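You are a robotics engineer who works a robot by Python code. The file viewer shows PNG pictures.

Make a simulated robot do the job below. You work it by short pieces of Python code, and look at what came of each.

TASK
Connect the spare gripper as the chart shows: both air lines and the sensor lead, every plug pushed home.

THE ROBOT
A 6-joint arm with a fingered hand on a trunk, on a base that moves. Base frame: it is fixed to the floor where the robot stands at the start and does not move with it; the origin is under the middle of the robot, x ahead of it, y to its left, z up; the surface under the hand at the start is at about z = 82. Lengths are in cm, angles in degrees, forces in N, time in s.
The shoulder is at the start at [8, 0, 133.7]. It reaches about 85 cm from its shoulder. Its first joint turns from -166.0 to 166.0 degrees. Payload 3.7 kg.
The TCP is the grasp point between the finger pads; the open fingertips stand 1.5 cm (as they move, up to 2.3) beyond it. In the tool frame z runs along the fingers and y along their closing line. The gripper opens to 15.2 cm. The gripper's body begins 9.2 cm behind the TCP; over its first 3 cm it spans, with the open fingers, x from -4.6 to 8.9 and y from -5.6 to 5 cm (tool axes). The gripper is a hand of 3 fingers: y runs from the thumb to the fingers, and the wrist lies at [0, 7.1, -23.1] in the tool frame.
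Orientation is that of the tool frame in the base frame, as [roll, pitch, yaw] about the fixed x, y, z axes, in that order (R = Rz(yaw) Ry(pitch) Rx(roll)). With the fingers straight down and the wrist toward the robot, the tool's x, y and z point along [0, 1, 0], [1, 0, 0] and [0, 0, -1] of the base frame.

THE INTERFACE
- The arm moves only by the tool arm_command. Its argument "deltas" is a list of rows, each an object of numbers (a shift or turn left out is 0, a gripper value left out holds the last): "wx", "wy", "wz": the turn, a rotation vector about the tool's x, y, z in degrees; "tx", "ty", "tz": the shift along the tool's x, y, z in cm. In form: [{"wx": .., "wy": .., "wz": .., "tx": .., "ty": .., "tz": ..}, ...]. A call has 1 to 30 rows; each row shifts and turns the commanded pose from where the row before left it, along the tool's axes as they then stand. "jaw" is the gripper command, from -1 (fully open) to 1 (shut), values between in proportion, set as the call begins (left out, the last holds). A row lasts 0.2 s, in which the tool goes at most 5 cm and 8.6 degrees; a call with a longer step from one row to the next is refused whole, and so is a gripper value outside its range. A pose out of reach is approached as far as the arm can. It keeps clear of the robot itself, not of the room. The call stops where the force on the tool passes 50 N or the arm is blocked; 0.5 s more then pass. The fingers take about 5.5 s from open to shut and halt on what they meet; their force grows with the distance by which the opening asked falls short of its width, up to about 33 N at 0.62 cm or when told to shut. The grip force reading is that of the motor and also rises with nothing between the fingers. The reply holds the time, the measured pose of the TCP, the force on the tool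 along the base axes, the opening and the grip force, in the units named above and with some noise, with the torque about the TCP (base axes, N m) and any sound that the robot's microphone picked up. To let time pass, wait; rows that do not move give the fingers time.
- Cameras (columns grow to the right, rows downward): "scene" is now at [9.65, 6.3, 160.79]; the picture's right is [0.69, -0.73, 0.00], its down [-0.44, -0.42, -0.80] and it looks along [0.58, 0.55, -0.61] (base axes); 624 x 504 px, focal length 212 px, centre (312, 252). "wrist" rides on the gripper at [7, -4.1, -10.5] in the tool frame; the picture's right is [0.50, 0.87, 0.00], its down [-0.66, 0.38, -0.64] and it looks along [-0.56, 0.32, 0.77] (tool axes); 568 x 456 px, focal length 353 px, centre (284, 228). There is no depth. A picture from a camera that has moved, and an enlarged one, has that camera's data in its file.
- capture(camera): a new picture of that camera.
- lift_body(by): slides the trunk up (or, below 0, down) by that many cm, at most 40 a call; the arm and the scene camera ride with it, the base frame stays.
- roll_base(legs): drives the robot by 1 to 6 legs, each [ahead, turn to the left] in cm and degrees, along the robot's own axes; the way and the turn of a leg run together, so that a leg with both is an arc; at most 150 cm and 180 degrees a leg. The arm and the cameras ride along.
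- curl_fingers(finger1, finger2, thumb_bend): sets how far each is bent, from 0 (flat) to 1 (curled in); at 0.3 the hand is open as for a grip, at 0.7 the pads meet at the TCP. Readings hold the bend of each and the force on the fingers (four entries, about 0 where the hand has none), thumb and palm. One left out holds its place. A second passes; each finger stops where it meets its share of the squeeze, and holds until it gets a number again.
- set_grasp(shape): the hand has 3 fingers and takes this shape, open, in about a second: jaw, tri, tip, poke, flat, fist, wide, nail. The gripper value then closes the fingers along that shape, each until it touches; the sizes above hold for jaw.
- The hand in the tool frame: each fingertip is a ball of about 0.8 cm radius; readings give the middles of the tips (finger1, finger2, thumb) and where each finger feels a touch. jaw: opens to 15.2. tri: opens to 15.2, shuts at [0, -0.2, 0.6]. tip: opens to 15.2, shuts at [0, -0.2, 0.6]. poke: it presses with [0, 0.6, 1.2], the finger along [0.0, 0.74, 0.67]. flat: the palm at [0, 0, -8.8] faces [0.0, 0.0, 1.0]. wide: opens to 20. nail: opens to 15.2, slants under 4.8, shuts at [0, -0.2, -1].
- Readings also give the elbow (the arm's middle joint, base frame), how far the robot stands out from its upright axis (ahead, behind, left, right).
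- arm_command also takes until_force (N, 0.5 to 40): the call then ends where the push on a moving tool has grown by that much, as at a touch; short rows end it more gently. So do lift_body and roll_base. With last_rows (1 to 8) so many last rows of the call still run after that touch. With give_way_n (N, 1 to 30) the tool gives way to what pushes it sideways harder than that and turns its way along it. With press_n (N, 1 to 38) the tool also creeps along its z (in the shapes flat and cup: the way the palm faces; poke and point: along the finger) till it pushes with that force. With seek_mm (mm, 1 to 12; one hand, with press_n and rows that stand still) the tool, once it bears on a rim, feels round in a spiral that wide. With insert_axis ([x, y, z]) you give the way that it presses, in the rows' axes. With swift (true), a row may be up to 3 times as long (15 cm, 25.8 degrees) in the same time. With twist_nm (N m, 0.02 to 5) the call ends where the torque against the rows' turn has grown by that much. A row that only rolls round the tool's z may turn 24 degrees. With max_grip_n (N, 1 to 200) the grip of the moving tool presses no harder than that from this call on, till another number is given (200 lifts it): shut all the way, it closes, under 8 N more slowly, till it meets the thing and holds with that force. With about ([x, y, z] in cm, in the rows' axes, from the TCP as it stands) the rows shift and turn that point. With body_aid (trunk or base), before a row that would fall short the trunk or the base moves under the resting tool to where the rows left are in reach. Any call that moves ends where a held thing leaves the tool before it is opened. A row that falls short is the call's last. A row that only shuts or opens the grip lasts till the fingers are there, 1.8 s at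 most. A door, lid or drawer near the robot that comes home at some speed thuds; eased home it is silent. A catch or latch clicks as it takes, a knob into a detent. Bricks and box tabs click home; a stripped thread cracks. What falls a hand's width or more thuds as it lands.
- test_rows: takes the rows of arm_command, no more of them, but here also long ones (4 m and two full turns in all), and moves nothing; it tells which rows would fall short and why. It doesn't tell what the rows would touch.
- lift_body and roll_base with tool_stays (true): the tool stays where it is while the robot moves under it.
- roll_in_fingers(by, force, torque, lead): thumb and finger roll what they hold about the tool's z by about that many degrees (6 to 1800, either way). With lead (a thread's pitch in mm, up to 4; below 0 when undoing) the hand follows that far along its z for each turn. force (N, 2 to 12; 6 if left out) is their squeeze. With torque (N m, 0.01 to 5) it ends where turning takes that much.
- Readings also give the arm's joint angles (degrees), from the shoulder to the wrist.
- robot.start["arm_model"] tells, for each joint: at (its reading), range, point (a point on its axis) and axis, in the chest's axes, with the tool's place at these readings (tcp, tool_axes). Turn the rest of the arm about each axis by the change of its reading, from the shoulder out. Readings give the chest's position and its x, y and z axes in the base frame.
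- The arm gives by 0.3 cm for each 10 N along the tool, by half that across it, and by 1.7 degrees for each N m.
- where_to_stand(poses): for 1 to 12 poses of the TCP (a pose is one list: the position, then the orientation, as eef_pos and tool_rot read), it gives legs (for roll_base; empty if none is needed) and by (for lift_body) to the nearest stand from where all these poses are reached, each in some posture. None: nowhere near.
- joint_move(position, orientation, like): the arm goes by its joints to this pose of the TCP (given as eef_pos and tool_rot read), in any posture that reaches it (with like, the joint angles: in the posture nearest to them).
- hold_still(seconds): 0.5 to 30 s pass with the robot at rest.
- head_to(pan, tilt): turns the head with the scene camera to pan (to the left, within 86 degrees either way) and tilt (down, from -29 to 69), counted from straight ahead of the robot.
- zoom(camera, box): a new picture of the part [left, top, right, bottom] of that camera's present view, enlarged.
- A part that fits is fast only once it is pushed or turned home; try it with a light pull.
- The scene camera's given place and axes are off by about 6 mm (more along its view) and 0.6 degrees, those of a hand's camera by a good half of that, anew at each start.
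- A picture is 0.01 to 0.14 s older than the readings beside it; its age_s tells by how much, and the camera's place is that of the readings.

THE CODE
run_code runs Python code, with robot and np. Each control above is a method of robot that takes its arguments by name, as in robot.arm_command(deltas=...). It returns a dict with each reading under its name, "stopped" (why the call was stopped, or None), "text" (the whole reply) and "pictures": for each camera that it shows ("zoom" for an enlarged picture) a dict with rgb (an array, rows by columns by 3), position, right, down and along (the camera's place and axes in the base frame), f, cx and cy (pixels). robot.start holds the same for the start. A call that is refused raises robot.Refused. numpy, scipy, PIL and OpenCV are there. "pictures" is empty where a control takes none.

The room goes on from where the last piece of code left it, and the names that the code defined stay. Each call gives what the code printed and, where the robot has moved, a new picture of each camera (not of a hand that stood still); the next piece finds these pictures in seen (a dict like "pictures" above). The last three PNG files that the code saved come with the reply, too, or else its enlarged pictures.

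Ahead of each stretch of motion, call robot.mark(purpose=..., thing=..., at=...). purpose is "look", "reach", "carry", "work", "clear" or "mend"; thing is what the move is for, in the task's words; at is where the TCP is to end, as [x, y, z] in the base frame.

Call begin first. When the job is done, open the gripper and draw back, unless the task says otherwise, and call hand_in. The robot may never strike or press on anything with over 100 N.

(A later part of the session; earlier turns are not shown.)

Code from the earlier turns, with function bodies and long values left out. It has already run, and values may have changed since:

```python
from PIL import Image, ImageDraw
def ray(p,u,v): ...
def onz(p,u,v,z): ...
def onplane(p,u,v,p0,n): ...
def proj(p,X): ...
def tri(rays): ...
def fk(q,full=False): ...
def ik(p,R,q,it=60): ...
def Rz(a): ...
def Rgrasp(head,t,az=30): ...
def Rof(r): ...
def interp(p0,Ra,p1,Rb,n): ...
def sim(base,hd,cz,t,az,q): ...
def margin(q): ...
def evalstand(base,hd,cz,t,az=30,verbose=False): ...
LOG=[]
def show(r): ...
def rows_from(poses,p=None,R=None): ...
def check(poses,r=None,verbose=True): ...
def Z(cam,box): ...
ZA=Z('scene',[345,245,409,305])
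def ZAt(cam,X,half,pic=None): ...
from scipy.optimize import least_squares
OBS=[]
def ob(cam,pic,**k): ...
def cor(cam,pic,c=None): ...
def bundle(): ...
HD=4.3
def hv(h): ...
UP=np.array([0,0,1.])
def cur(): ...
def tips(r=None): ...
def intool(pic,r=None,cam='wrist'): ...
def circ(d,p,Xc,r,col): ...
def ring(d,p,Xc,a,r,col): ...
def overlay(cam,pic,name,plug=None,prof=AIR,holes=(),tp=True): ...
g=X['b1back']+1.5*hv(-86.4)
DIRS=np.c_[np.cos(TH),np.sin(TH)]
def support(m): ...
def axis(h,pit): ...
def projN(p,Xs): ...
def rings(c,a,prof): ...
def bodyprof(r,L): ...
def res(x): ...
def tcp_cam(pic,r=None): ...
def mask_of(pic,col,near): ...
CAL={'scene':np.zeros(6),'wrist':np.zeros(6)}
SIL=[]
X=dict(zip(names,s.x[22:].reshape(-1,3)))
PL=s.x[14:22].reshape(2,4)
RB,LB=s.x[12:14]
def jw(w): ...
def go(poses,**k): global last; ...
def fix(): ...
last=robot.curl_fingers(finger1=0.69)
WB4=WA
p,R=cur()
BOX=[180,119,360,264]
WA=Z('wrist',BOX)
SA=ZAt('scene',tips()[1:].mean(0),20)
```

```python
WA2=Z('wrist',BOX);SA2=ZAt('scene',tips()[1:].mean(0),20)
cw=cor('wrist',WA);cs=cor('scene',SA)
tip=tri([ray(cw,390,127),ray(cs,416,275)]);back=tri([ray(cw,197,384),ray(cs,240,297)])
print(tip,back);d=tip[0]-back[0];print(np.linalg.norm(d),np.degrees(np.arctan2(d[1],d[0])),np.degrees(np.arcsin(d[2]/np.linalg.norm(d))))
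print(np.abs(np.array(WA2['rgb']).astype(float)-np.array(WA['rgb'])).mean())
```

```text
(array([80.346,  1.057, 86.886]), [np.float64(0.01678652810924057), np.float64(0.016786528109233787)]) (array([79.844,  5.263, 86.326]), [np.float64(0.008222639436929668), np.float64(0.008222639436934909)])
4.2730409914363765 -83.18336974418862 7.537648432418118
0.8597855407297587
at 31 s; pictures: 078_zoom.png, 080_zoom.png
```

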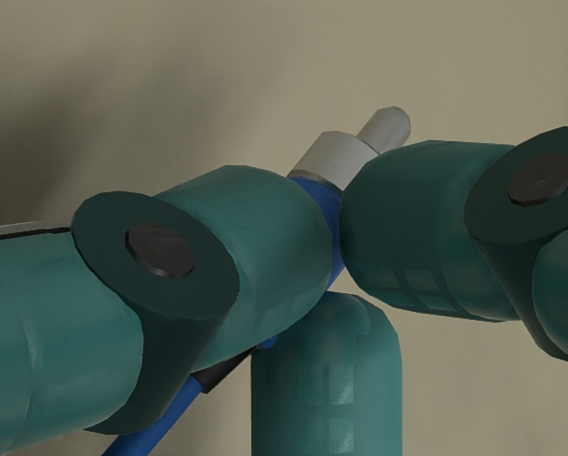

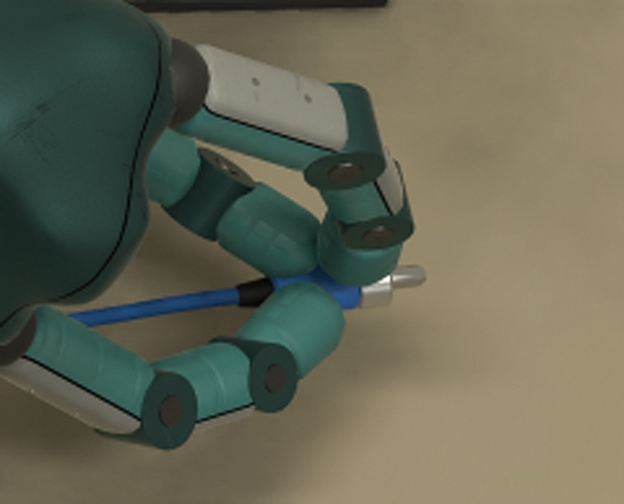

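```python
last=robot.hold_still(seconds=0.6);fix();show(last);print(tips())
WA2=Z('wrist',BOX);SA2=ZAt('scene',tips()[1:].mean(0),20)
```

```text
time 31.6
eef_pos [80.062, 3.975, 87.533]
tool_rot [144.5, -45.4, -41.1]
wrist_force [0.6, 0.6, -0.3]
moment [-0.02, -0.02, -0.01]
width 0.24
gripper_force 32.0
bend [0.69, 0.69, 0.67]
finger forces [0.0, 31.9, 0.1, 0.1, 32.4, 0.0]
fingertips [[0.99, 0.6, 0.56], [-1.16, 0.65, 0.47], [0.01, -0.95, 0.27]]
joint angles [55.7, 12.2, 0.0, 90.8, -15.3, -60.1, 115.7]
chest position [31.15, 25.67, 133.77]
robot x, y, heading [31.03, 25.64, 39.7]
stopped None
>> mean force: [-0.32, -0.16, -0.27]
>> touch: [-, [-1.07, 0.09, 0.95], [-0.52, -0.85, 0.94]]
[[80.109  2.855 88.162]
 [78.924  3.904 86.703]
 [80.887  4.074 86.998]]
at 32 s; pictures: scene, wrist, 083_zoom.png, 085_zoom.png
```

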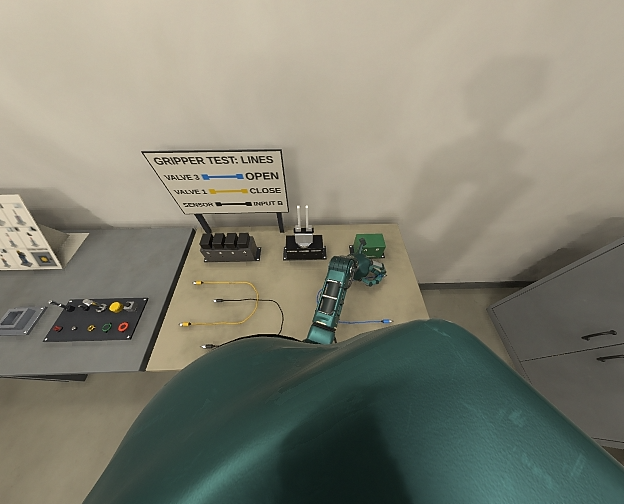

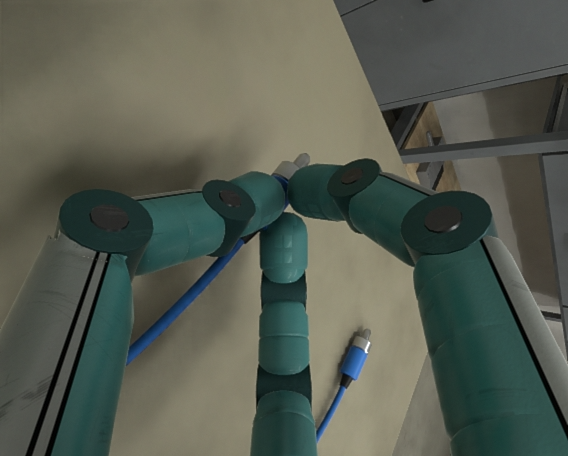

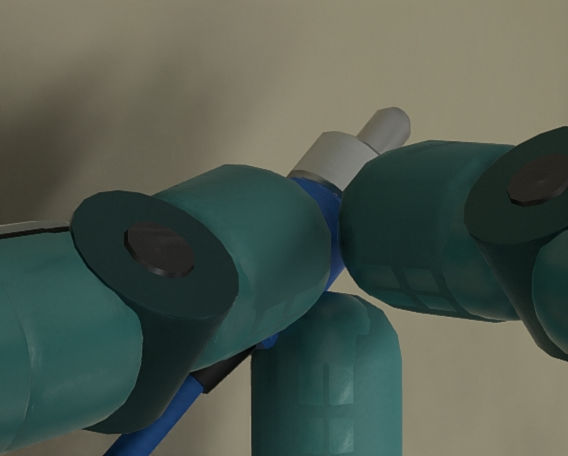

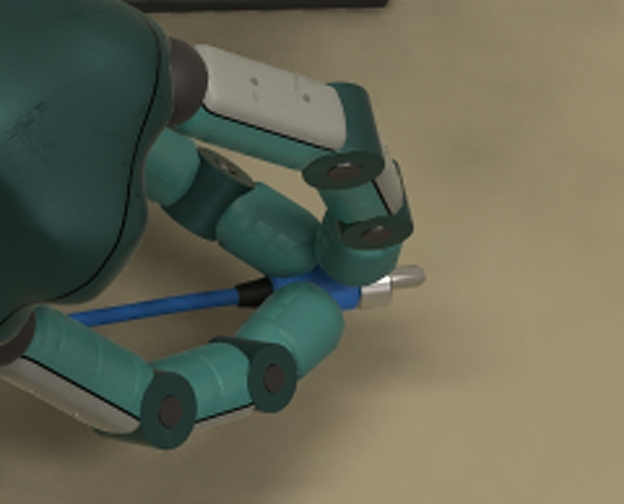

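```python
def inhand(tipw,backw,r=None):
    r=r or last;R=Rof(r);p=np.array(r['eef_pos']);d=tipw-backw
    return R.T@(tipw-p),R.T@d/np.linalg.norm(d)
def Ralign(at,pit=0,hd=None):
    hd=HD if hd is None else hd
    s=least_squares(lambda x:Rgrasp(x[0],x[1])@at-axis(hd,pit),[hd,55]);return s.x
TIPT,AXT=inhand(tip[0],back[0]);print(TIPT,AXT)
h1,t1=Ralign(AXT,pit=1.5);print(h1,t1)
def bez(P,s):
    P=[np.array(x,float) for x in P]
    while len(P)>1: P=[a*(1-s)+b*s for a,b in zip(P[:-1],P[1:])]
    return P[0]
def ease(s): return 0.5*s+0.5*(3*s*s-2*s**3)
def path(P,h0,h1,t0,t1,N,hp=1.0):
    return [(bez(P,ease(s)),Rgrasp(h0+(h1-h0)*(1-(1-ease(s))**hp),t0+(t1-t0)*ease(s))) for s in np.arange(1,N+1)/N]
def maxstep(poses):
    rows=rows_from(poses);return max(np.linalg.norm([r['wx'],r['wy'],r['wz']]) for r in rows),max(np.linalg.norm([r['tx'],r['ty'],r['tz']]) for r in rows)
R1=Rgrasp(h1,t1);pe=X['OPEN']-3.5*hv(HD)-R1@TIPT
p,_=cur()
poses=path([p,p+np.array([0.5,9,2.5]),pe+np.array([-1.5,-6,2]),pe],-86.3,h1,55,t1,24,hp=1.5)
print(pe,maxstep(poses),check(poses,verbose=False));t=robot.test_rows(deltas=rows_from(poses))['text'];print(t)
if 'fall short' not in t.split('\n')[0] or 'no row' in t:
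    go(poses);show(last)
    WA=Z('wrist',[200,60,420,236]);SA=ZAt('scene',X['OPEN']-2*hv(HD),26)
```

```text
[1.037 0.493 2.774] [0.61  0.29  0.737]
1.2205800519840093 49.098144289502756
[81.86  37.419 87.79 ] (np.float64(5.352349024957743), np.float64(2.034088238743415)) [ 39.071   0.52    0.    109.991  34.269 -85.562  49.135]
every row is in reach
fingertips at the last pose, as now bent (base frame): [[83.1, 37.5, 88.4], [81.8, 36.5, 87.1], [81.8, 38.3, 87.4]]
time 36.7
eef_pos [81.855, 37.562, 87.859]
tool_rot [150.3, -41.1, 42.3]
wrist_force [0.6, 0.0, -0.8]
moment [0.02, -0.01, -0.02]
width 0.24
gripper_force 32.2
bend [0.69, 0.69, 0.67]
finger forces [0.1, 31.8, 0.1, 0.0, 32.5, 0.0]
fingertips [[0.99, 0.6, 0.56], [-1.16, 0.65, 0.47], [0.01, -0.95, 0.27]]
joint angles [38.9, 0.4, 0.0, 110.4, 34.4, -85.5, 49.6]
chest position [31.14, 25.69, 133.77]
robot x, y, heading [31.03, 25.64, 39.7]
stopped None
>> touch: [-, [-1.08, 0.11, 0.99], [-0.45, -0.79, 0.93]]
>> joints allow a turn about the tool's z of: [90.0, -240.0]
at 37 s; pictures: scene, wrist, 090_zoom.png, 092_zoom.png
```

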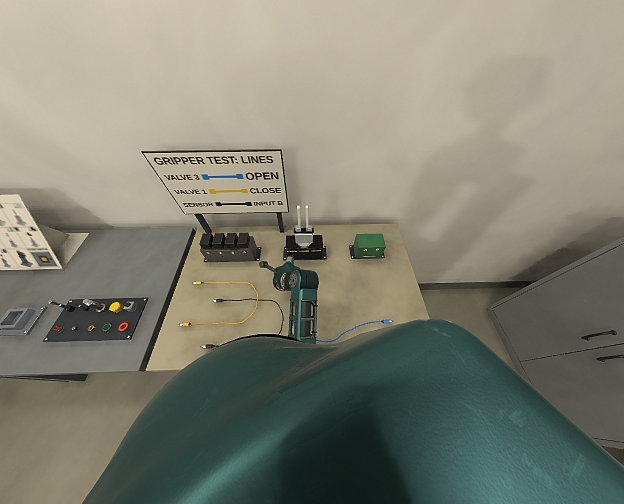

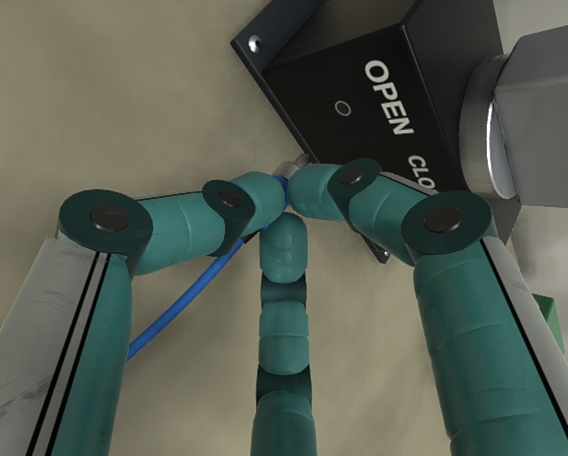

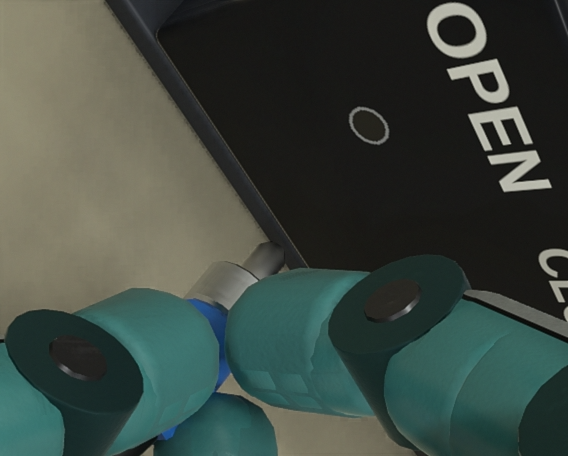

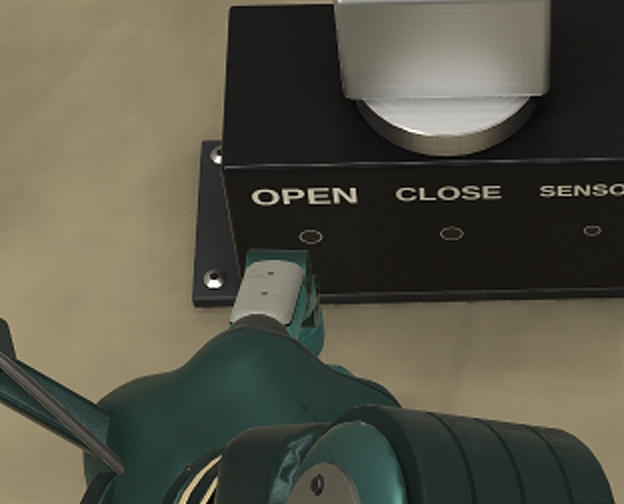

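```python
ob('wrist',WA,OPEN=(369.3,125.7));ob('scene',SA,OPEN=(311,237),CLOSE=(451.7,234),SENS=(592.3,231),gtl=(222.5,168))
ob('wrist',seen['wrist'],gtl=(403,26));ob('scene',ZA,gtl=(247,197))
ob('wrist',WA2,tip1=(390,127));ob('scene',SA2,tip1=(416,275.5))
LIFT1=[r for r in LOG if abs(r['time']-31.0)<0.06][0]
def bundle2(pr=True):
    global X,PL
    names=sorted({o[2] for o in OBS})
    X0=[X[n] if n in X else tri([ray(o[1],*o[3]) for o in OBS if o[2]==n])[0] for n in names]
    def res(x):
        cal={'scene':x[:6],'wrist':x[6:12]};r_,L=x[12:14];pl=x[14:22].reshape(2,4);XX=dict(zip(names,x[22:].reshape(-1,3)))
        r=[x[:6]/np.array([.4,.4,.6,.4,.4,.4]),x[6:12]/np.array([.22,.22,.33,.22,.22,.22]),[(pl[0,2]-pl[1,2])/0.02,(pl[0,2]-82.7)/0.08]]
        hs=np.array([XX[n] for n in ['V1','V2','V3','V4','OPEN','CLOSE','SENS','A','B']]);r.append((hs[:,2]-hs[:,2].mean())/0.05)
        for cam,pic,n,uv in OBS:
            p=cor(cam,pic,cal[cam]);dist=np.linalg.norm(XX[n]-p['position'])
            r.append((proj(p,XX[n])-uv)/np.sqrt(1+(pic['f']*0.05/dist)**2+(pic['f']*0.001)**2))
        for cam,pic,i,h in SIL:
            p=cor(cam,pic,cal[cam]);dist=np.linalg.norm(pl[i,:3]-p['position'])
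            hm=(projN(p,rings(pl[i,:3],hv(pl[i,3]),bodyprof(r_,L)))@DIRS.T).max(0)
            r.append((hm-h)/(3.5*np.sqrt(1+(pic['f']*0.05/dist)**2)))
        return np.concatenate(r)
    s=least_squares(res,np.r_[CAL['scene'],CAL['wrist'],RB,LB,PL.ravel(),np.ravel(X0)])
    sd=np.sqrt(np.diag(np.linalg.inv(s.jac.T@s.jac)))
    CAL['scene']=s.x[:6];CAL['wrist']=s.x[6:12];X=dict(zip(names,s.x[22:].reshape(-1,3)));PL=s.x[14:22].reshape(2,4)
    if pr: print(s.x[:22],'max res',np.abs(s.fun).max())
bundle2()
for n in X: print(n,X[n])
TIPT=Rof(LIFT1).T@(X['tip1']-tcp_cam(WA2,LIFT1));print(TIPT)
MB=Rz(HD)
def rel(h):
    p,R=cur();return MB.T@(X[h]-(p+R@TIPT))
print(rel('OPEN'))
WA=Z('wrist',[270,90,380,178])
p,R=cur();AIRT=[(-4.27,0.24),(-3.45,0.64),(-1.5,0.64),(-0.68,0.6),(0,0.25),(0.22,0.1)]
overlay('wrist',WA,'o1.png',(p+R@TIPT,R@AXT),AIRT,holes=[X['OPEN']])
```

```text
[  0.023  -0.019  -0.705   0.561   0.043  -0.041  -0.005  -0.14    0.772
   0.013  -0.138   0.252   0.638   1.988  79.921   3.596  82.732 -85.95
  63.968   2.577  82.732 -86.172] max res 2.3390388630646632
A [90.411  8.47  86.555]
B [90.769  3.682 86.565]
CLOSE [88.574 33.    86.559]
OPEN [88.207 37.777 86.554]
SENS [88.926 28.217 86.558]
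V1 [85.815 71.105 86.557]
V2 [86.146 66.281 86.558]
V3 [86.503 61.489 86.557]
V4 [86.878 56.729 86.556]
b1back [79.828  5.371 82.733]
b2back [63.861  4.407 82.704]
gt1 [90.309 11.498 90.518]
gt2 [91.079  0.749 90.507]
gtl [88.142 40.363 90.461]
tc [ 52.192 -14.551  81.938]
tip1 [80.289  0.976 86.658]
[0.882 0.476 2.968]
[ 3.453 -0.134 -0.12 ]
at 37 s; pictures: o1.png
```

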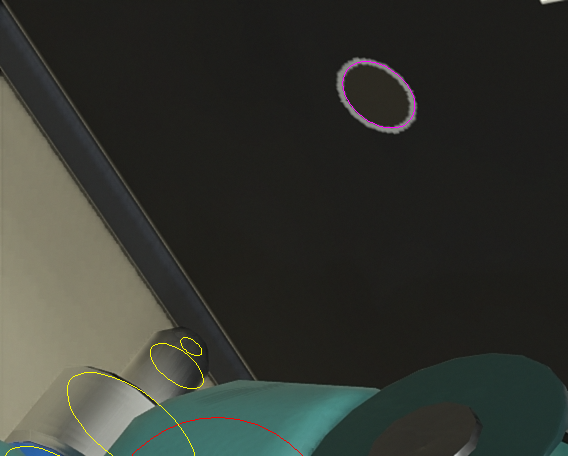

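```python
def tcp_for(h,depth,R): return X[h]+depth*hv(HD)-R@TIPT
robot.mark(purpose='work',thing='blue air line plug into OPEN',at=[float(x) for x in tcp_for('OPEN',0.65,R1)])
go(interp(*cur(),tcp_for('OPEN',-0.6,R1),R1,6),until_force=4);show(last);print(rel('OPEN'))
PB=[255,115,350,191]
WA=Z('wrist',PB);p,R=cur()
overlay('wrist',WA,'o1.png',(p+R@TIPT,R@AXT),AIRT,holes=[X['OPEN']])
Image.fromarray(np.clip(255*(np.array(WA['rgb'])/255.)**0.6,0,255).astype('uint8')).save('o2.png')
```

```text
time 38.4
eef_pos [84.813, 37.549, 87.729]
tool_rot [149.9, -40.8, 42.9]
wrist_force [-0.4, -0.4, 0.9]
moment [-0.01, 0.02, 0.06]
width 0.24
gripper_force 32.4
bend [0.69, 0.69, 0.67]
finger forces [0.0, 31.8, 0.0, 0.1, 32.4, 0.0]
fingertips [[0.99, 0.6, 0.56], [-1.16, 0.65, 0.47], [0.01, -0.95, 0.27]]
joint angles [38.8, 5.2, 0.0, 104.5, 34.2, -84.8, 48.7]
chest position [31.17, 25.68, 133.77]
robot x, y, heading [31.03, 25.64, 39.7]
stopped None
>> touch: [-, [-1.05, 0.11, 1.0], [-0.44, -0.81, 1.01]]
>> joints allow a turn about the tool's z of: [90.0, -240.0]
[0.504 0.093 0.012]
at 38 s; pictures: scene, wrist, o1.png, o2.png
```

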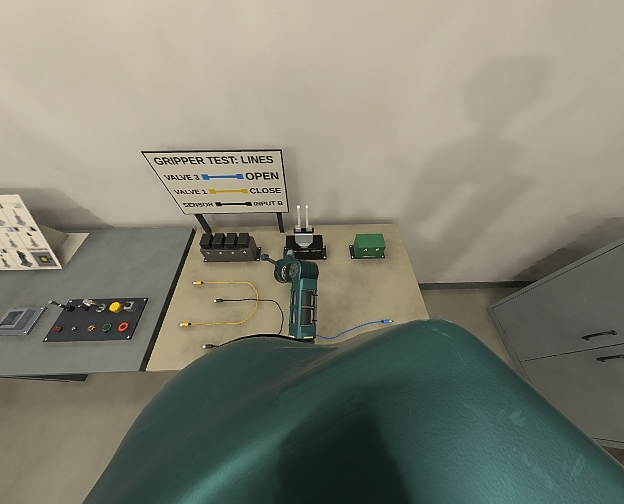

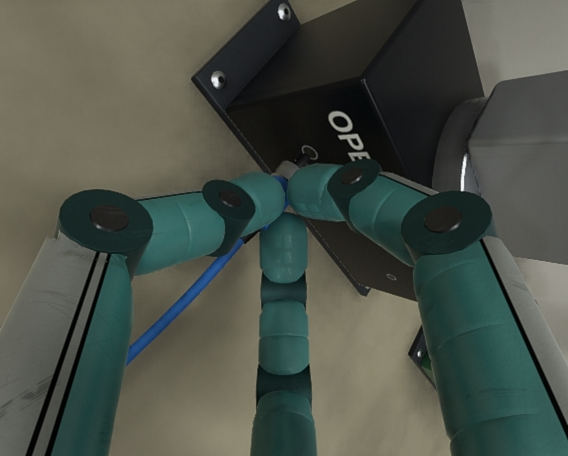

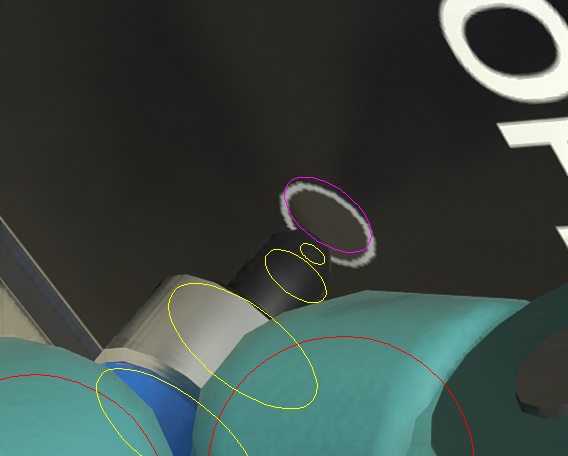

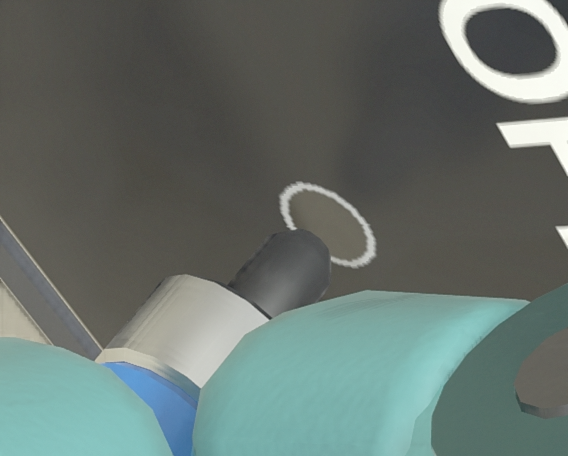

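```python
ob('wrist',WA,OPEN=(327.5,224.5))
def shift(d,n,**k):
    p,R=cur();return go(interp(p,R,p+MB@np.array(d,float),R,n),**k)
def gam(pic,name,g_=0.6): Image.fromarray(np.clip(255*(np.array(pic['rgb'])/255.)**g_,0,255).astype('uint8')).save(name)
shift([1.2,0,0],8,until_force=5);show(last);print(rel('OPEN'))
WA=Z('wrist',PB);gam(WA,'o2.png')
```

```text
time 40.5
eef_pos [85.434, 37.691, 87.695]
tool_rot [150.3, -40.6, 42.5]
wrist_force [0.8, -0.8, 0.7]
moment [-0.02, 0.0, 0.01]
width 0.24
gripper_force 31.7
bend [0.69, 0.69, 0.67]
finger forces [0.0, 31.7, 0.1, 0.0, 32.3, 0.0]
fingertips [[0.99, 0.6, 0.56], [-1.16, 0.65, 0.47], [0.01, -0.95, 0.27]]
joint angles [38.8, 6.4, 0.0, 103.0, 34.3, -84.8, 48.9]
chest position [31.14, 25.68, 133.77]
robot x, y, heading [31.03, 25.65, 39.7]
stopped stopped in row 8: the force on the tool changed by as much as was asked; the commanded pose now lies on the row's line, as far along as the tool got
>> touch: [-, [-1.02, 0.09, 0.97], [-0.51, -0.84, 1.09]]
>> joints allow a turn about the tool's z of: [90.0, -240.0]
>> stopped in row 8: the force on the tool changed by as much as was asked; the commanded pose now lies on the row's line, as far along as the tool got
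[-0.118  0.002  0.064]
at 40 s; pictures: scene, wrist, o2.png
```

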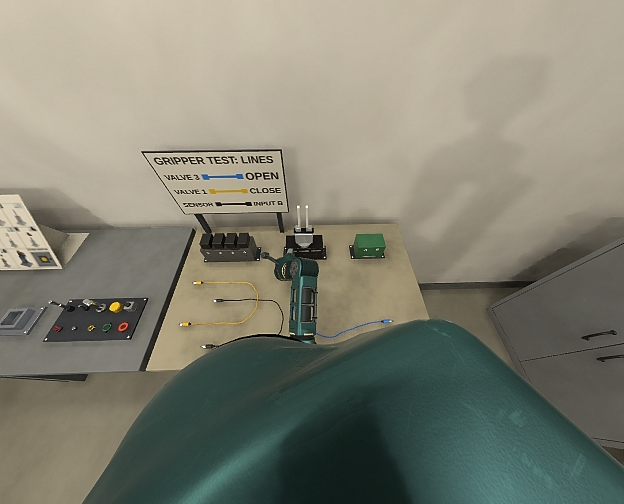

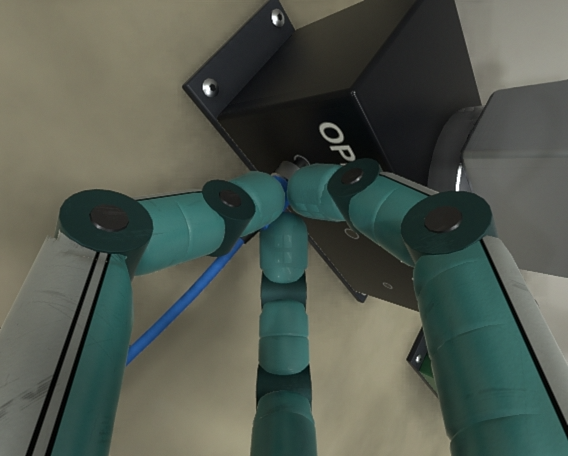

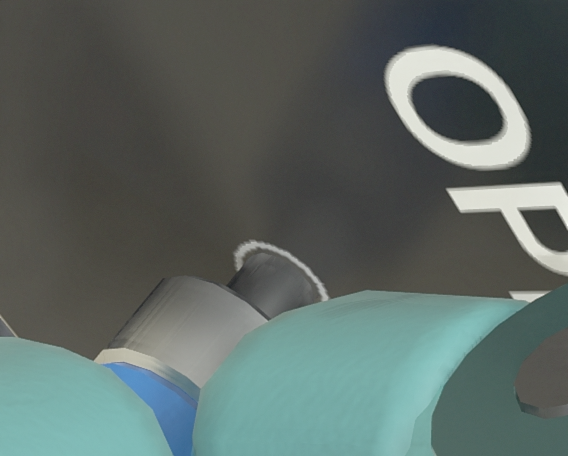

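```python
shift([1.3,0,-0.08],9,until_force=18);show(last);print(rel('OPEN'))
WA=Z('wrist',PB);gam(WA,'o2.png')
```

```text
time 42.6
eef_pos [86.099, 37.783, 87.731]
tool_rot [150.7, -40.4, 42.3]
wrist_force [-10.4, -1.3, 0.6]
moment [-0.03, 0.17, 0.0]
width 0.23
gripper_force 31.0
bend [0.69, 0.68, 0.67]
finger forces [0.1, 31.7, 0.1, 0.1, 31.4, 0.1]
fingertips [[0.99, 0.6, 0.56], [-1.16, 0.65, 0.47], [0.01, -0.95, 0.27]]
joint angles [38.6, 8.0, 0.0, 101.0, 34.2, -84.8, 49.1]
chest position [30.96, 25.6, 133.8]
robot x, y, heading [31.03, 25.64, 39.7]
stopped None
>> touch: [-, [-1.14, 0.16, 0.96], [-0.49, -0.76, 0.95]]
>> joints allow a turn about the tool's z of: [90.0, -240.0]
>> heard: snap
[-0.781 -0.045  0.045]
at 43 s; pictures: scene, wrist, o2.png
```

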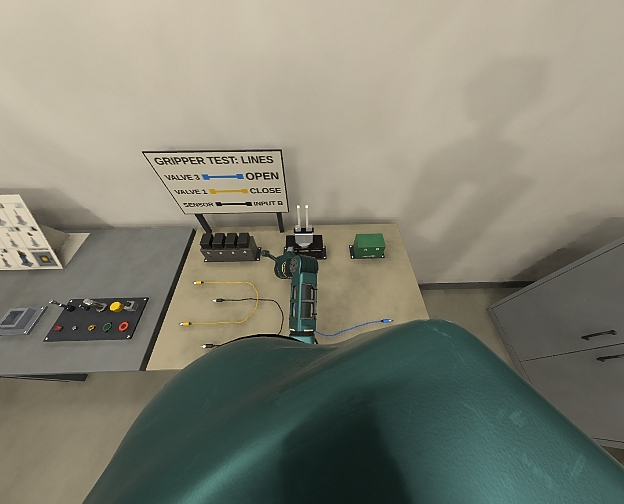

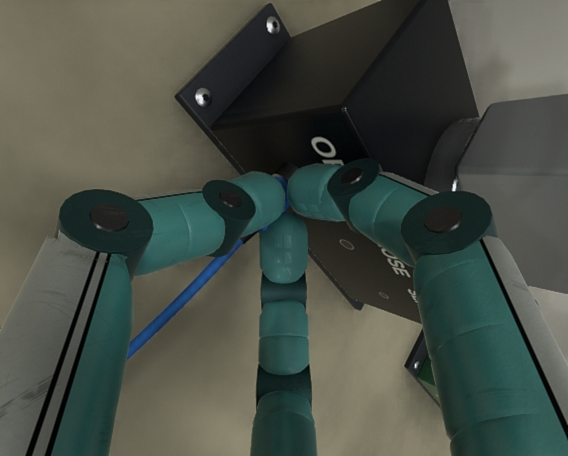

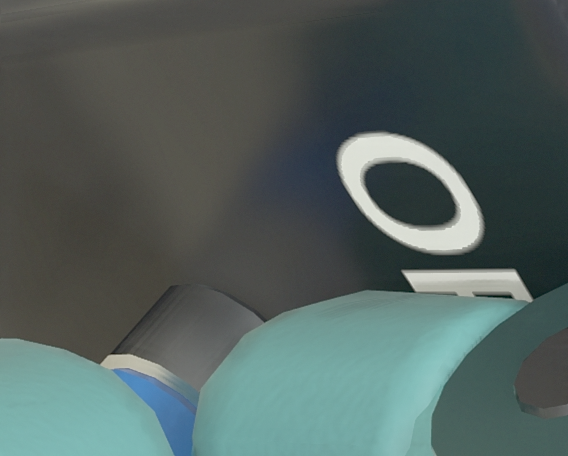

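```python
p,R=cur();pe=p+MB@np.array([-0.78,0,0.05])
go(interp(p,R,pe,R,3)+[(pe,R)]*3);show(last);print(rel('OPEN'))
WA=Z('wrist',PB);gam(WA,'o2.png')
```

```text
time 44.0
eef_pos [85.954, 37.831, 87.913]
tool_rot [150.2, -40.9, 42.5]
wrist_force [1.8, -0.3, -0.5]
moment [-0.03, 0.01, 0.01]
width 0.23
gripper_force 32.1
bend [0.69, 0.68, 0.67]
finger forces [0.0, 31.9, 0.0, 0.0, 32.2, 0.0]
fingertips [[0.99, 0.6, 0.56], [-1.16, 0.65, 0.47], [0.01, -0.95, 0.27]]
joint angles [38.6, 7.2, 0.0, 102.0, 34.2, -84.3, 48.7]
chest position [31.12, 25.67, 133.78]
robot x, y, heading [31.03, 25.65, 39.7]
stopped None
>> mean force: [0.96, -0.15, -1.31]
>> touch: [-, [-1.15, 0.08, 0.96], [-0.5, -0.8, 0.82]]
>> joints allow a turn about the tool's z of: [90.0, -240.0]
[-0.653 -0.098 -0.168]
at 44 s; pictures: scene, wrist, o2.png
```

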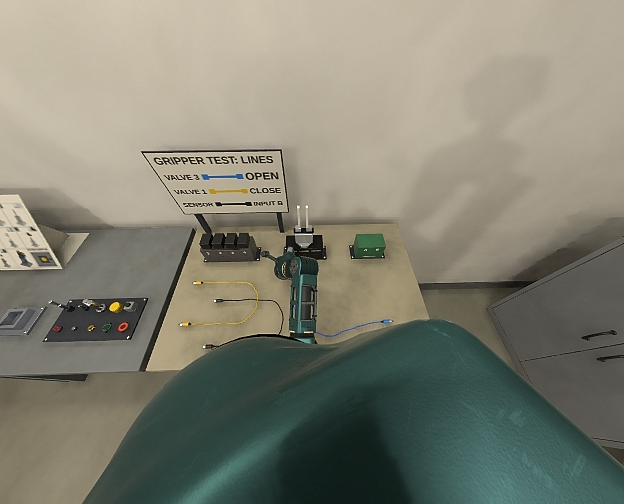

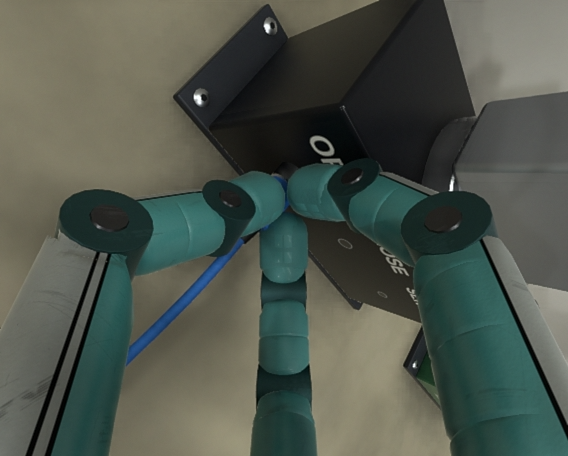

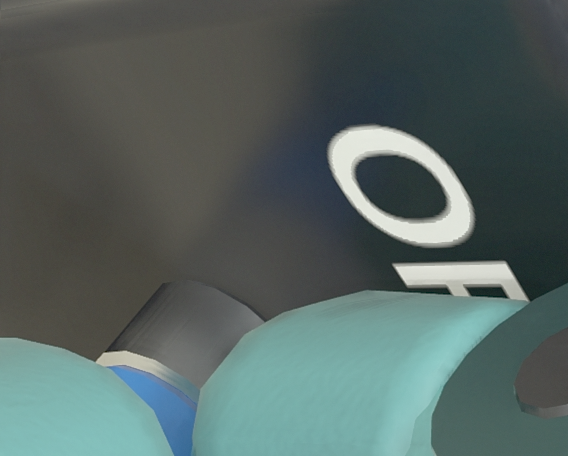

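```python
p,R=cur();pe=p+MB@np.array([-0.16,0,-0.06])
go([(pe,R)]*4);print(last['mean force'],rel('OPEN'),last.get('heard'))
WA=Z('wrist',PB);gam(WA,'o1.png')
if last['mean force'][0]>2:
    p,R=cur()
    robot.mark(purpose='clear',thing='blue air line plug in OPEN',at=[float(x) for x in p+MB@np.array([-2.5,0,4])])
    last=robot.curl_fingers(finger2=0.63,thumb_bend=0.63);fix();show(last)
    p,R=cur()
    go([(p+MB@np.array(d),R) for d in [(-0.4,0,0.5),(-1,0,1.5),(-1.8,0,2.8),(-2.8,0,4)]]);show(last)
    WA=ZAt('wrist',X['OPEN']-1.5*hv(HD),80);gam(WA,'o2.png')
```

```text
[4.85, 0.28, -0.03] [-0.697 -0.051  0.162] None
time 46.1
eef_pos [85.704, 37.642, 87.696]
tool_rot [150.1, -40.8, 42.6]
wrist_force [-1.1, 0.7, -0.6]
moment [0.04, 0.01, -0.03]
width 1.32
gripper_force 0.1
bend [0.69, 0.63, 0.62]
finger forces [0.1, 0.1, 0.0, 0.0, 0.0, 0.0]
fingertips [[0.83, 0.53, 0.6], [-1.87, 1.07, 0.62], [0.02, -2.23, 0.58]]
joint angles [38.7, 6.8, 0.0, 102.3, 34.3, -84.2, 48.6]
chest position [31.12, 25.68, 133.77]
robot x, y, heading [31.03, 25.64, 39.7]
stopped None
>> mean force: [1.13, -0.3, 0.29]
time 47.4
eef_pos [82.899, 37.432, 91.762]
tool_rot [150.2, -41.0, 42.6]
wrist_force [0.3, 0.1, 0.0]
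moment [0.0, 0.0, 0.0]
width 1.31
gripper_force 0.1
bend [0.69, 0.63, 0.62]
finger forces [0.0, 0.1, 0.1, 0.0, 0.1, 0.0]
fingertips [[0.83, 0.53, 0.6], [-1.87, 1.07, 0.62], [0.02, -2.23, 0.58]]
joint angles [39.2, 4.2, 0.0, 114.9, 34.4, -92.8, 53.9]
chest position [31.12, 25.68, 133.77]
robot x, y, heading [31.03, 25.64, 39.7]
stopped None
>> joints allow a turn about the tool's z of: [90.0, -240.0]
at 47 s; pictures: scene, wrist, o1.png, o2.png
```

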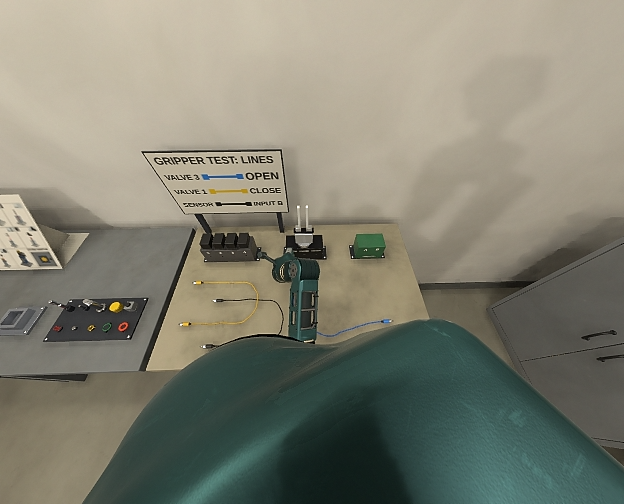

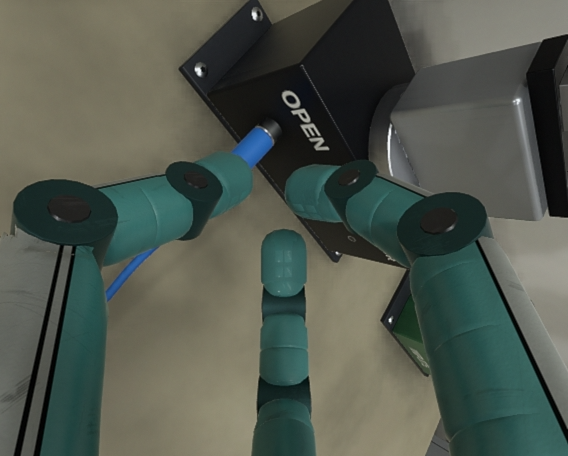

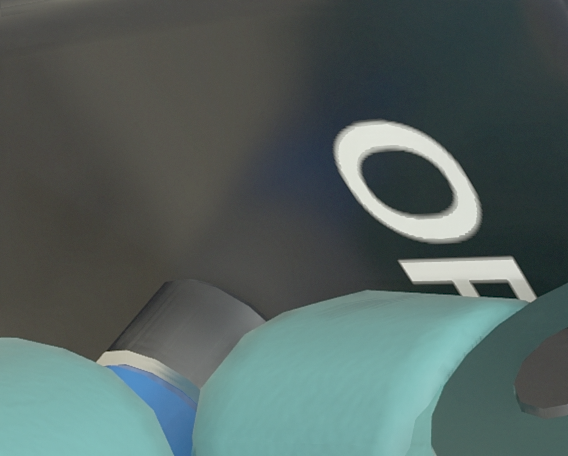

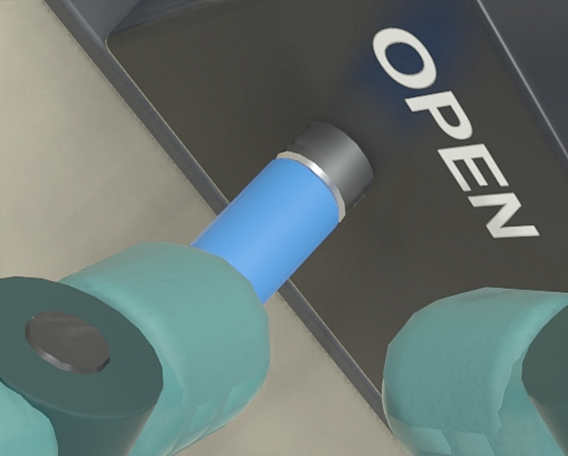

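```python
ZPL=82.73
def fitplug(views,col,c0,h0,free_z=False):
    obs=[]
    for cam,pic in views:
        p=cor(cam,pic);obs.append((p,support(mask_of(pic,col,proj(p,c0)))))
    def res(x):
        c=np.array([x[0],x[1],x[3]])
        return np.r_[np.concatenate([((projN(p,rings(c,hv(x[2]),bodyprof(0.638,1.99)))@DIRS.T).max(0)-h) for p,h in obs]),(x[3]-ZPL)*(1 if free_z else 500)]
    s=least_squares(res,[c0[0],c0[1],h0,ZPL],loss='soft_l1');print('fit',s.x,'rms',np.sqrt(np.mean(s.fun**2)))
    return np.array([s.x[0],s.x[1],s.x[3]]),s.x[2]
SA=ZAt('scene',PL[1,:3],20)
c,h=fitplug([('scene',SA)],'blue',PL[1,:3],-86)
AIR=[(-1.82,0.24),(-0.95,0.64),(0.95,0.64),(1.78,0.6),(2.47,0.27),(2.7,0.1)]
overlay('scene',SA,'o1.png',(c,hv(h)),AIR,tp=False)
SB=Z('scene',[160,220,420,370]);gam(SB,'o2.png',1)
```

```text
fit [ 63.955   2.571 -83.977  82.73 ] rms 0.5006487664291144
at 47 s; pictures: o1.png, o2.png
```

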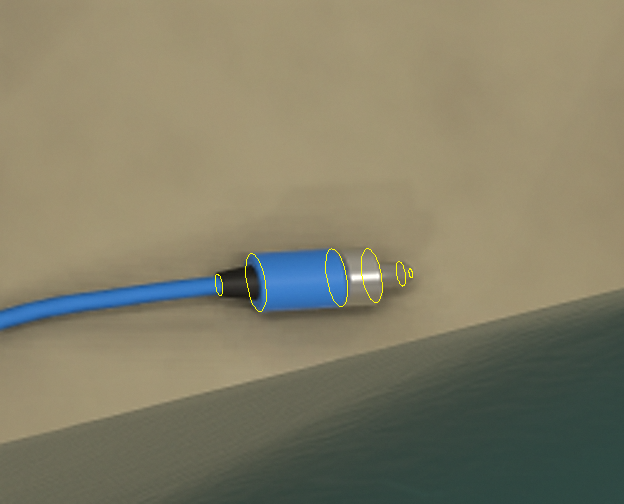

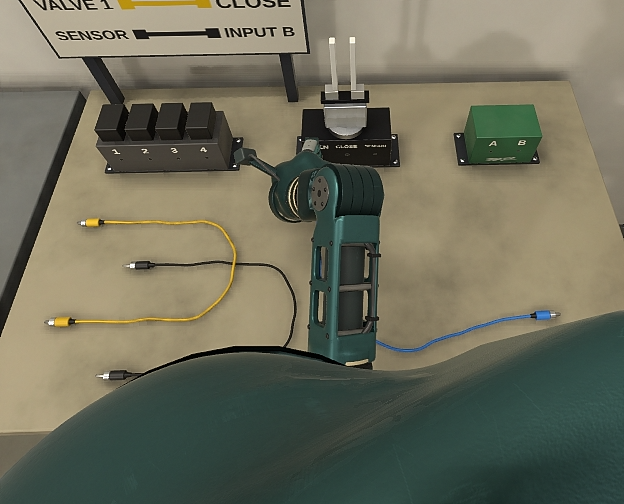

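```python
def pinT(r=None):
    r=r or last;return np.array(r['fingertips'])[1:].mean(0)
def ht(R):
    z=R[:,2];return np.degrees(np.arctan2(z[1],z[0])),np.degrees(np.arccos(-z[2]))
def reach(c,h,what,via,N=24,back=0.6,ztip=83.45,tilt=55,hp=1.0,dry=False):
    R=Rgrasp(h,tilt);g=c-back*hv(h);g[2]=ztip;pe=g-R@pinT()
    p,R0_=cur();h0,t0=ht(R0_)
    poses=path([p]+[np.array(v,float) for v in via]+[pe+UP*7,pe+UP*2.2],h0,h,t0,tilt,N,hp)+[(pe+UP*z,R) for z in (1.4,0.7,0.25,0)]
    t=robot.test_rows(deltas=rows_from(poses))['text'];print(maxstep(poses),t)
    if dry or not t.startswith('every'):
        check(poses);return False
    robot.mark(purpose='reach',thing=what,at=[float(x) for x in pe-UP*0.6])
    go(poses);show(last);print(tips());return True
GB=[180,119,360,264]
def look_plug(c,h,col,scene=True):
    global WA,SA
    WA=Z('wrist',GB);c2,h2=fitplug([('wrist',WA)],col,c,h)
    print('plug rel tips (fwd,left,up)',Rz(h2).T@(c2-tips()[1:].mean(0)),'heading',h2,ht(cur()[1]))
    overlay('wrist',WA,'o1.png',(c2,hv(h2)),AIR)
    if scene: SA=ZAt('scene',c,20);overlay('scene',SA,'o2.png',(c2,hv(h2)),AIR)
    return c2,h2
if reach(c,h,'second blue air line plug',[(74,30,94)]): c2,h2=look_plug(c,h,'blue')
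```

```text
(np.float64(4.455347847403349), np.float64(2.7173221023223606)) every row is in reach
fingertips at the last pose, as now bent (base frame): [[64.0, 2.0, 85.3], [61.9, 3.0, 83.6], [65.7, 3.4, 83.6]]
time 53.2
eef_pos [63.917, 2.912, 84.859]
tool_rot [144.1, -45.4, -38.8]
wrist_force [-0.1, 1.1, -0.5]
moment [-0.05, 0.01, 0.04]
width 1.31
gripper_force 0.0
bend [0.69, 0.63, 0.62]
finger forces [0.0, 0.0, 0.1, 0.0, 0.1, 0.0]
fingertips [[0.83, 0.53, 0.6], [-1.87, 1.07, 0.62], [0.02, -2.06, 0.68]]
joint angles [71.1, -13.2, 0.0, 113.4, -1.1, -54.8, 95.7]
chest position [31.16, 25.67, 133.77]
robot x, y, heading [31.03, 25.64, 39.7]
stopped None
>> joints allow a turn about the tool's z of: [30.0, -110.0]
[[63.979  1.86  85.327]
 [62.053  2.832 83.615]
 [65.7    3.108 83.638]]
fit [ 63.967   2.561 -84.587  82.73 ] rms 1.5702153408292654
plug rel tips (fwd,left,up) [ 0.416  0.052 -0.897] heading -84.5870076881805 (np.float64(-84.27295922202313), np.float64(55.33527774856079))
at 53 s; pictures: scene, wrist, o1.png, o2.png
```

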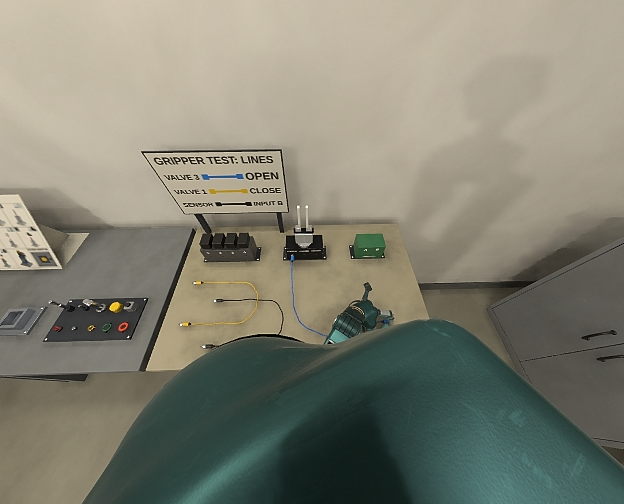

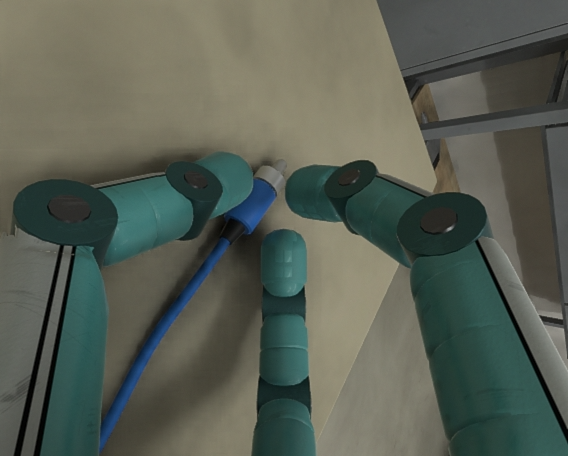

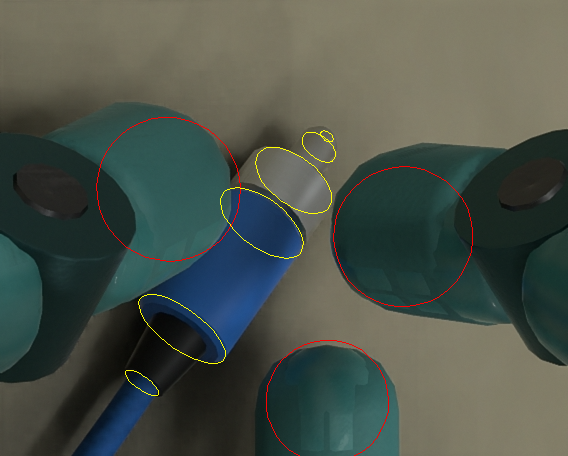

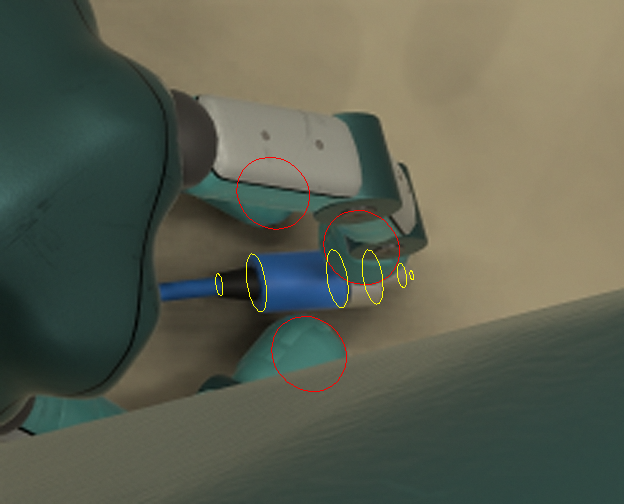

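```python
def grasp(c,h,back=0.45,zc=82.68,b2=0.75,bt=0.75):
    global last
    p,R=cur();g=c-back*hv(h);g[2]=zc;d=g-tips()[1:].mean(0);dh=d*np.array([1,1,0])
    go([(p+dh+UP*d[2]*s,R) for s in (0.3,0.6,0.85,1.0)]);print('down',last['wrist_force'],last['finger forces'],tips()[1:,2])
    last=robot.curl_fingers(finger2=b2,thumb_bend=bt);fix();show(last);print(tips())
grasp(c2,h2)
WA=Z('wrist',GB);SA=ZAt('scene',c2,20)
```

```text
down [-0.2, 2.2, 5.2] [0.0, 1.5, 0.0, 0.0, 3.7, 0.0] [82.944 82.942]
time 55.4
eef_pos [63.903, 3.119, 83.862]
tool_rot [144.0, -45.3, -38.6]
wrist_force [0.3, -0.3, 0.7]
moment [-0.06, 0.02, -0.01]
width 0.3
gripper_force 9.0
bend [0.69, 0.66, 0.7]
finger forces [0.0, 9.9, 0.0, 0.0, 8.9, 0.1]
fingertips [[0.83, 0.53, 0.6], [-1.4, 0.78, 0.65], [-0.04, -1.1, 0.7]]
joint angles [70.8, -13.3, 0.0, 111.5, -1.5, -52.8, 96.1]
chest position [31.21, 25.64, 133.76]
robot x, y, heading [31.03, 25.64, 39.7]
stopped None
>> mean force: [0.34, -0.09, 1.83]
>> touch: [-, [-1.24, 0.24, 0.83], [-0.49, -0.76, 0.78]]
[[63.968  2.067 84.33 ]
 [62.539  2.912 82.819]
 [64.853  2.973 82.98 ]]
at 55 s; pictures: scene, wrist, 135_zoom.png, 137_zoom.png
```

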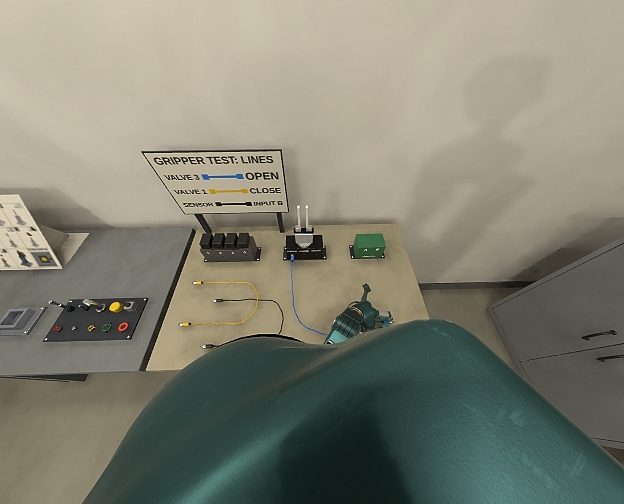

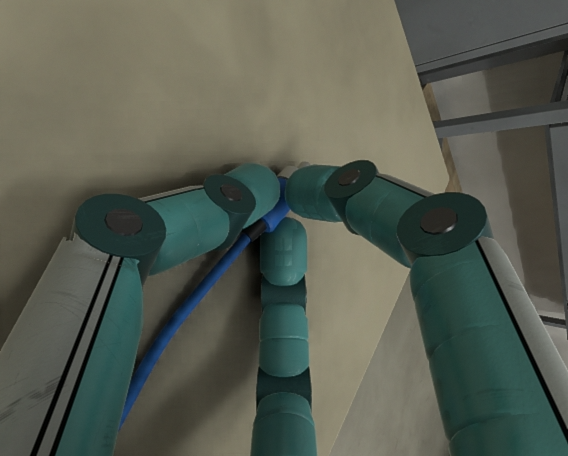

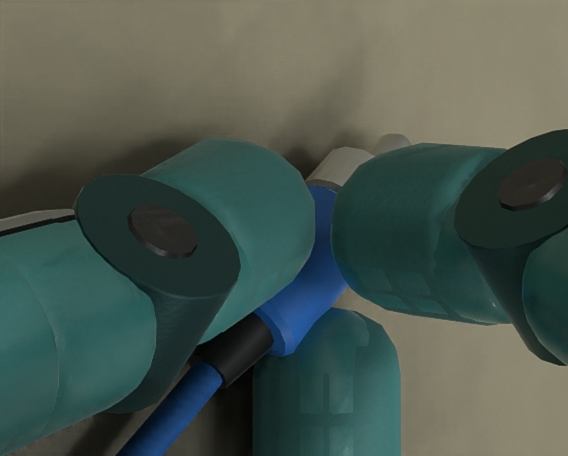

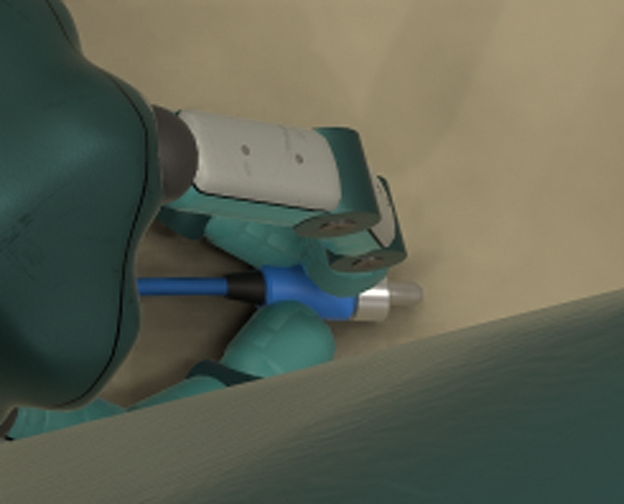

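```python
last=robot.curl_fingers(finger2=0.9,thumb_bend=0.9);fix();show(last);print(tips())
WA=Z('wrist',GB);SA=ZAt('scene',c2,20)
```

```text
time 56.3
eef_pos [63.997, 3.212, 83.859]
tool_rot [144.1, -45.4, -38.8]
wrist_force [1.0, -0.4, 3.1]
moment [-0.04, 0.05, -0.01]
width 0.0
gripper_force 18.4
bend [0.69, 0.64, 0.69]
finger forces [0.0, 20.2, 0.1, 0.1, 17.3, 0.0]
fingertips [[1.02, 0.64, 0.61], [-1.59, 0.89, 0.67], [0.02, -0.51, 0.29]]
joint angles [70.7, -13.3, 0.0, 111.6, -1.6, -52.8, 96.1]
chest position [31.2, 25.64, 133.76]
robot x, y, heading [31.03, 25.64, 39.7]
stopped None
>> mean force: [0.43, 0.12, 2.15]
>> touch: [-, [-1.46, 0.5, 0.77], [-0.34, -0.31, 0.62]]
[[64.072  2.027 84.502]
 [62.441  3.034 82.712]
 [64.457  3.154 83.498]]
at 56 s; pictures: scene, wrist, 141_zoom.png, 143_zoom.png
```

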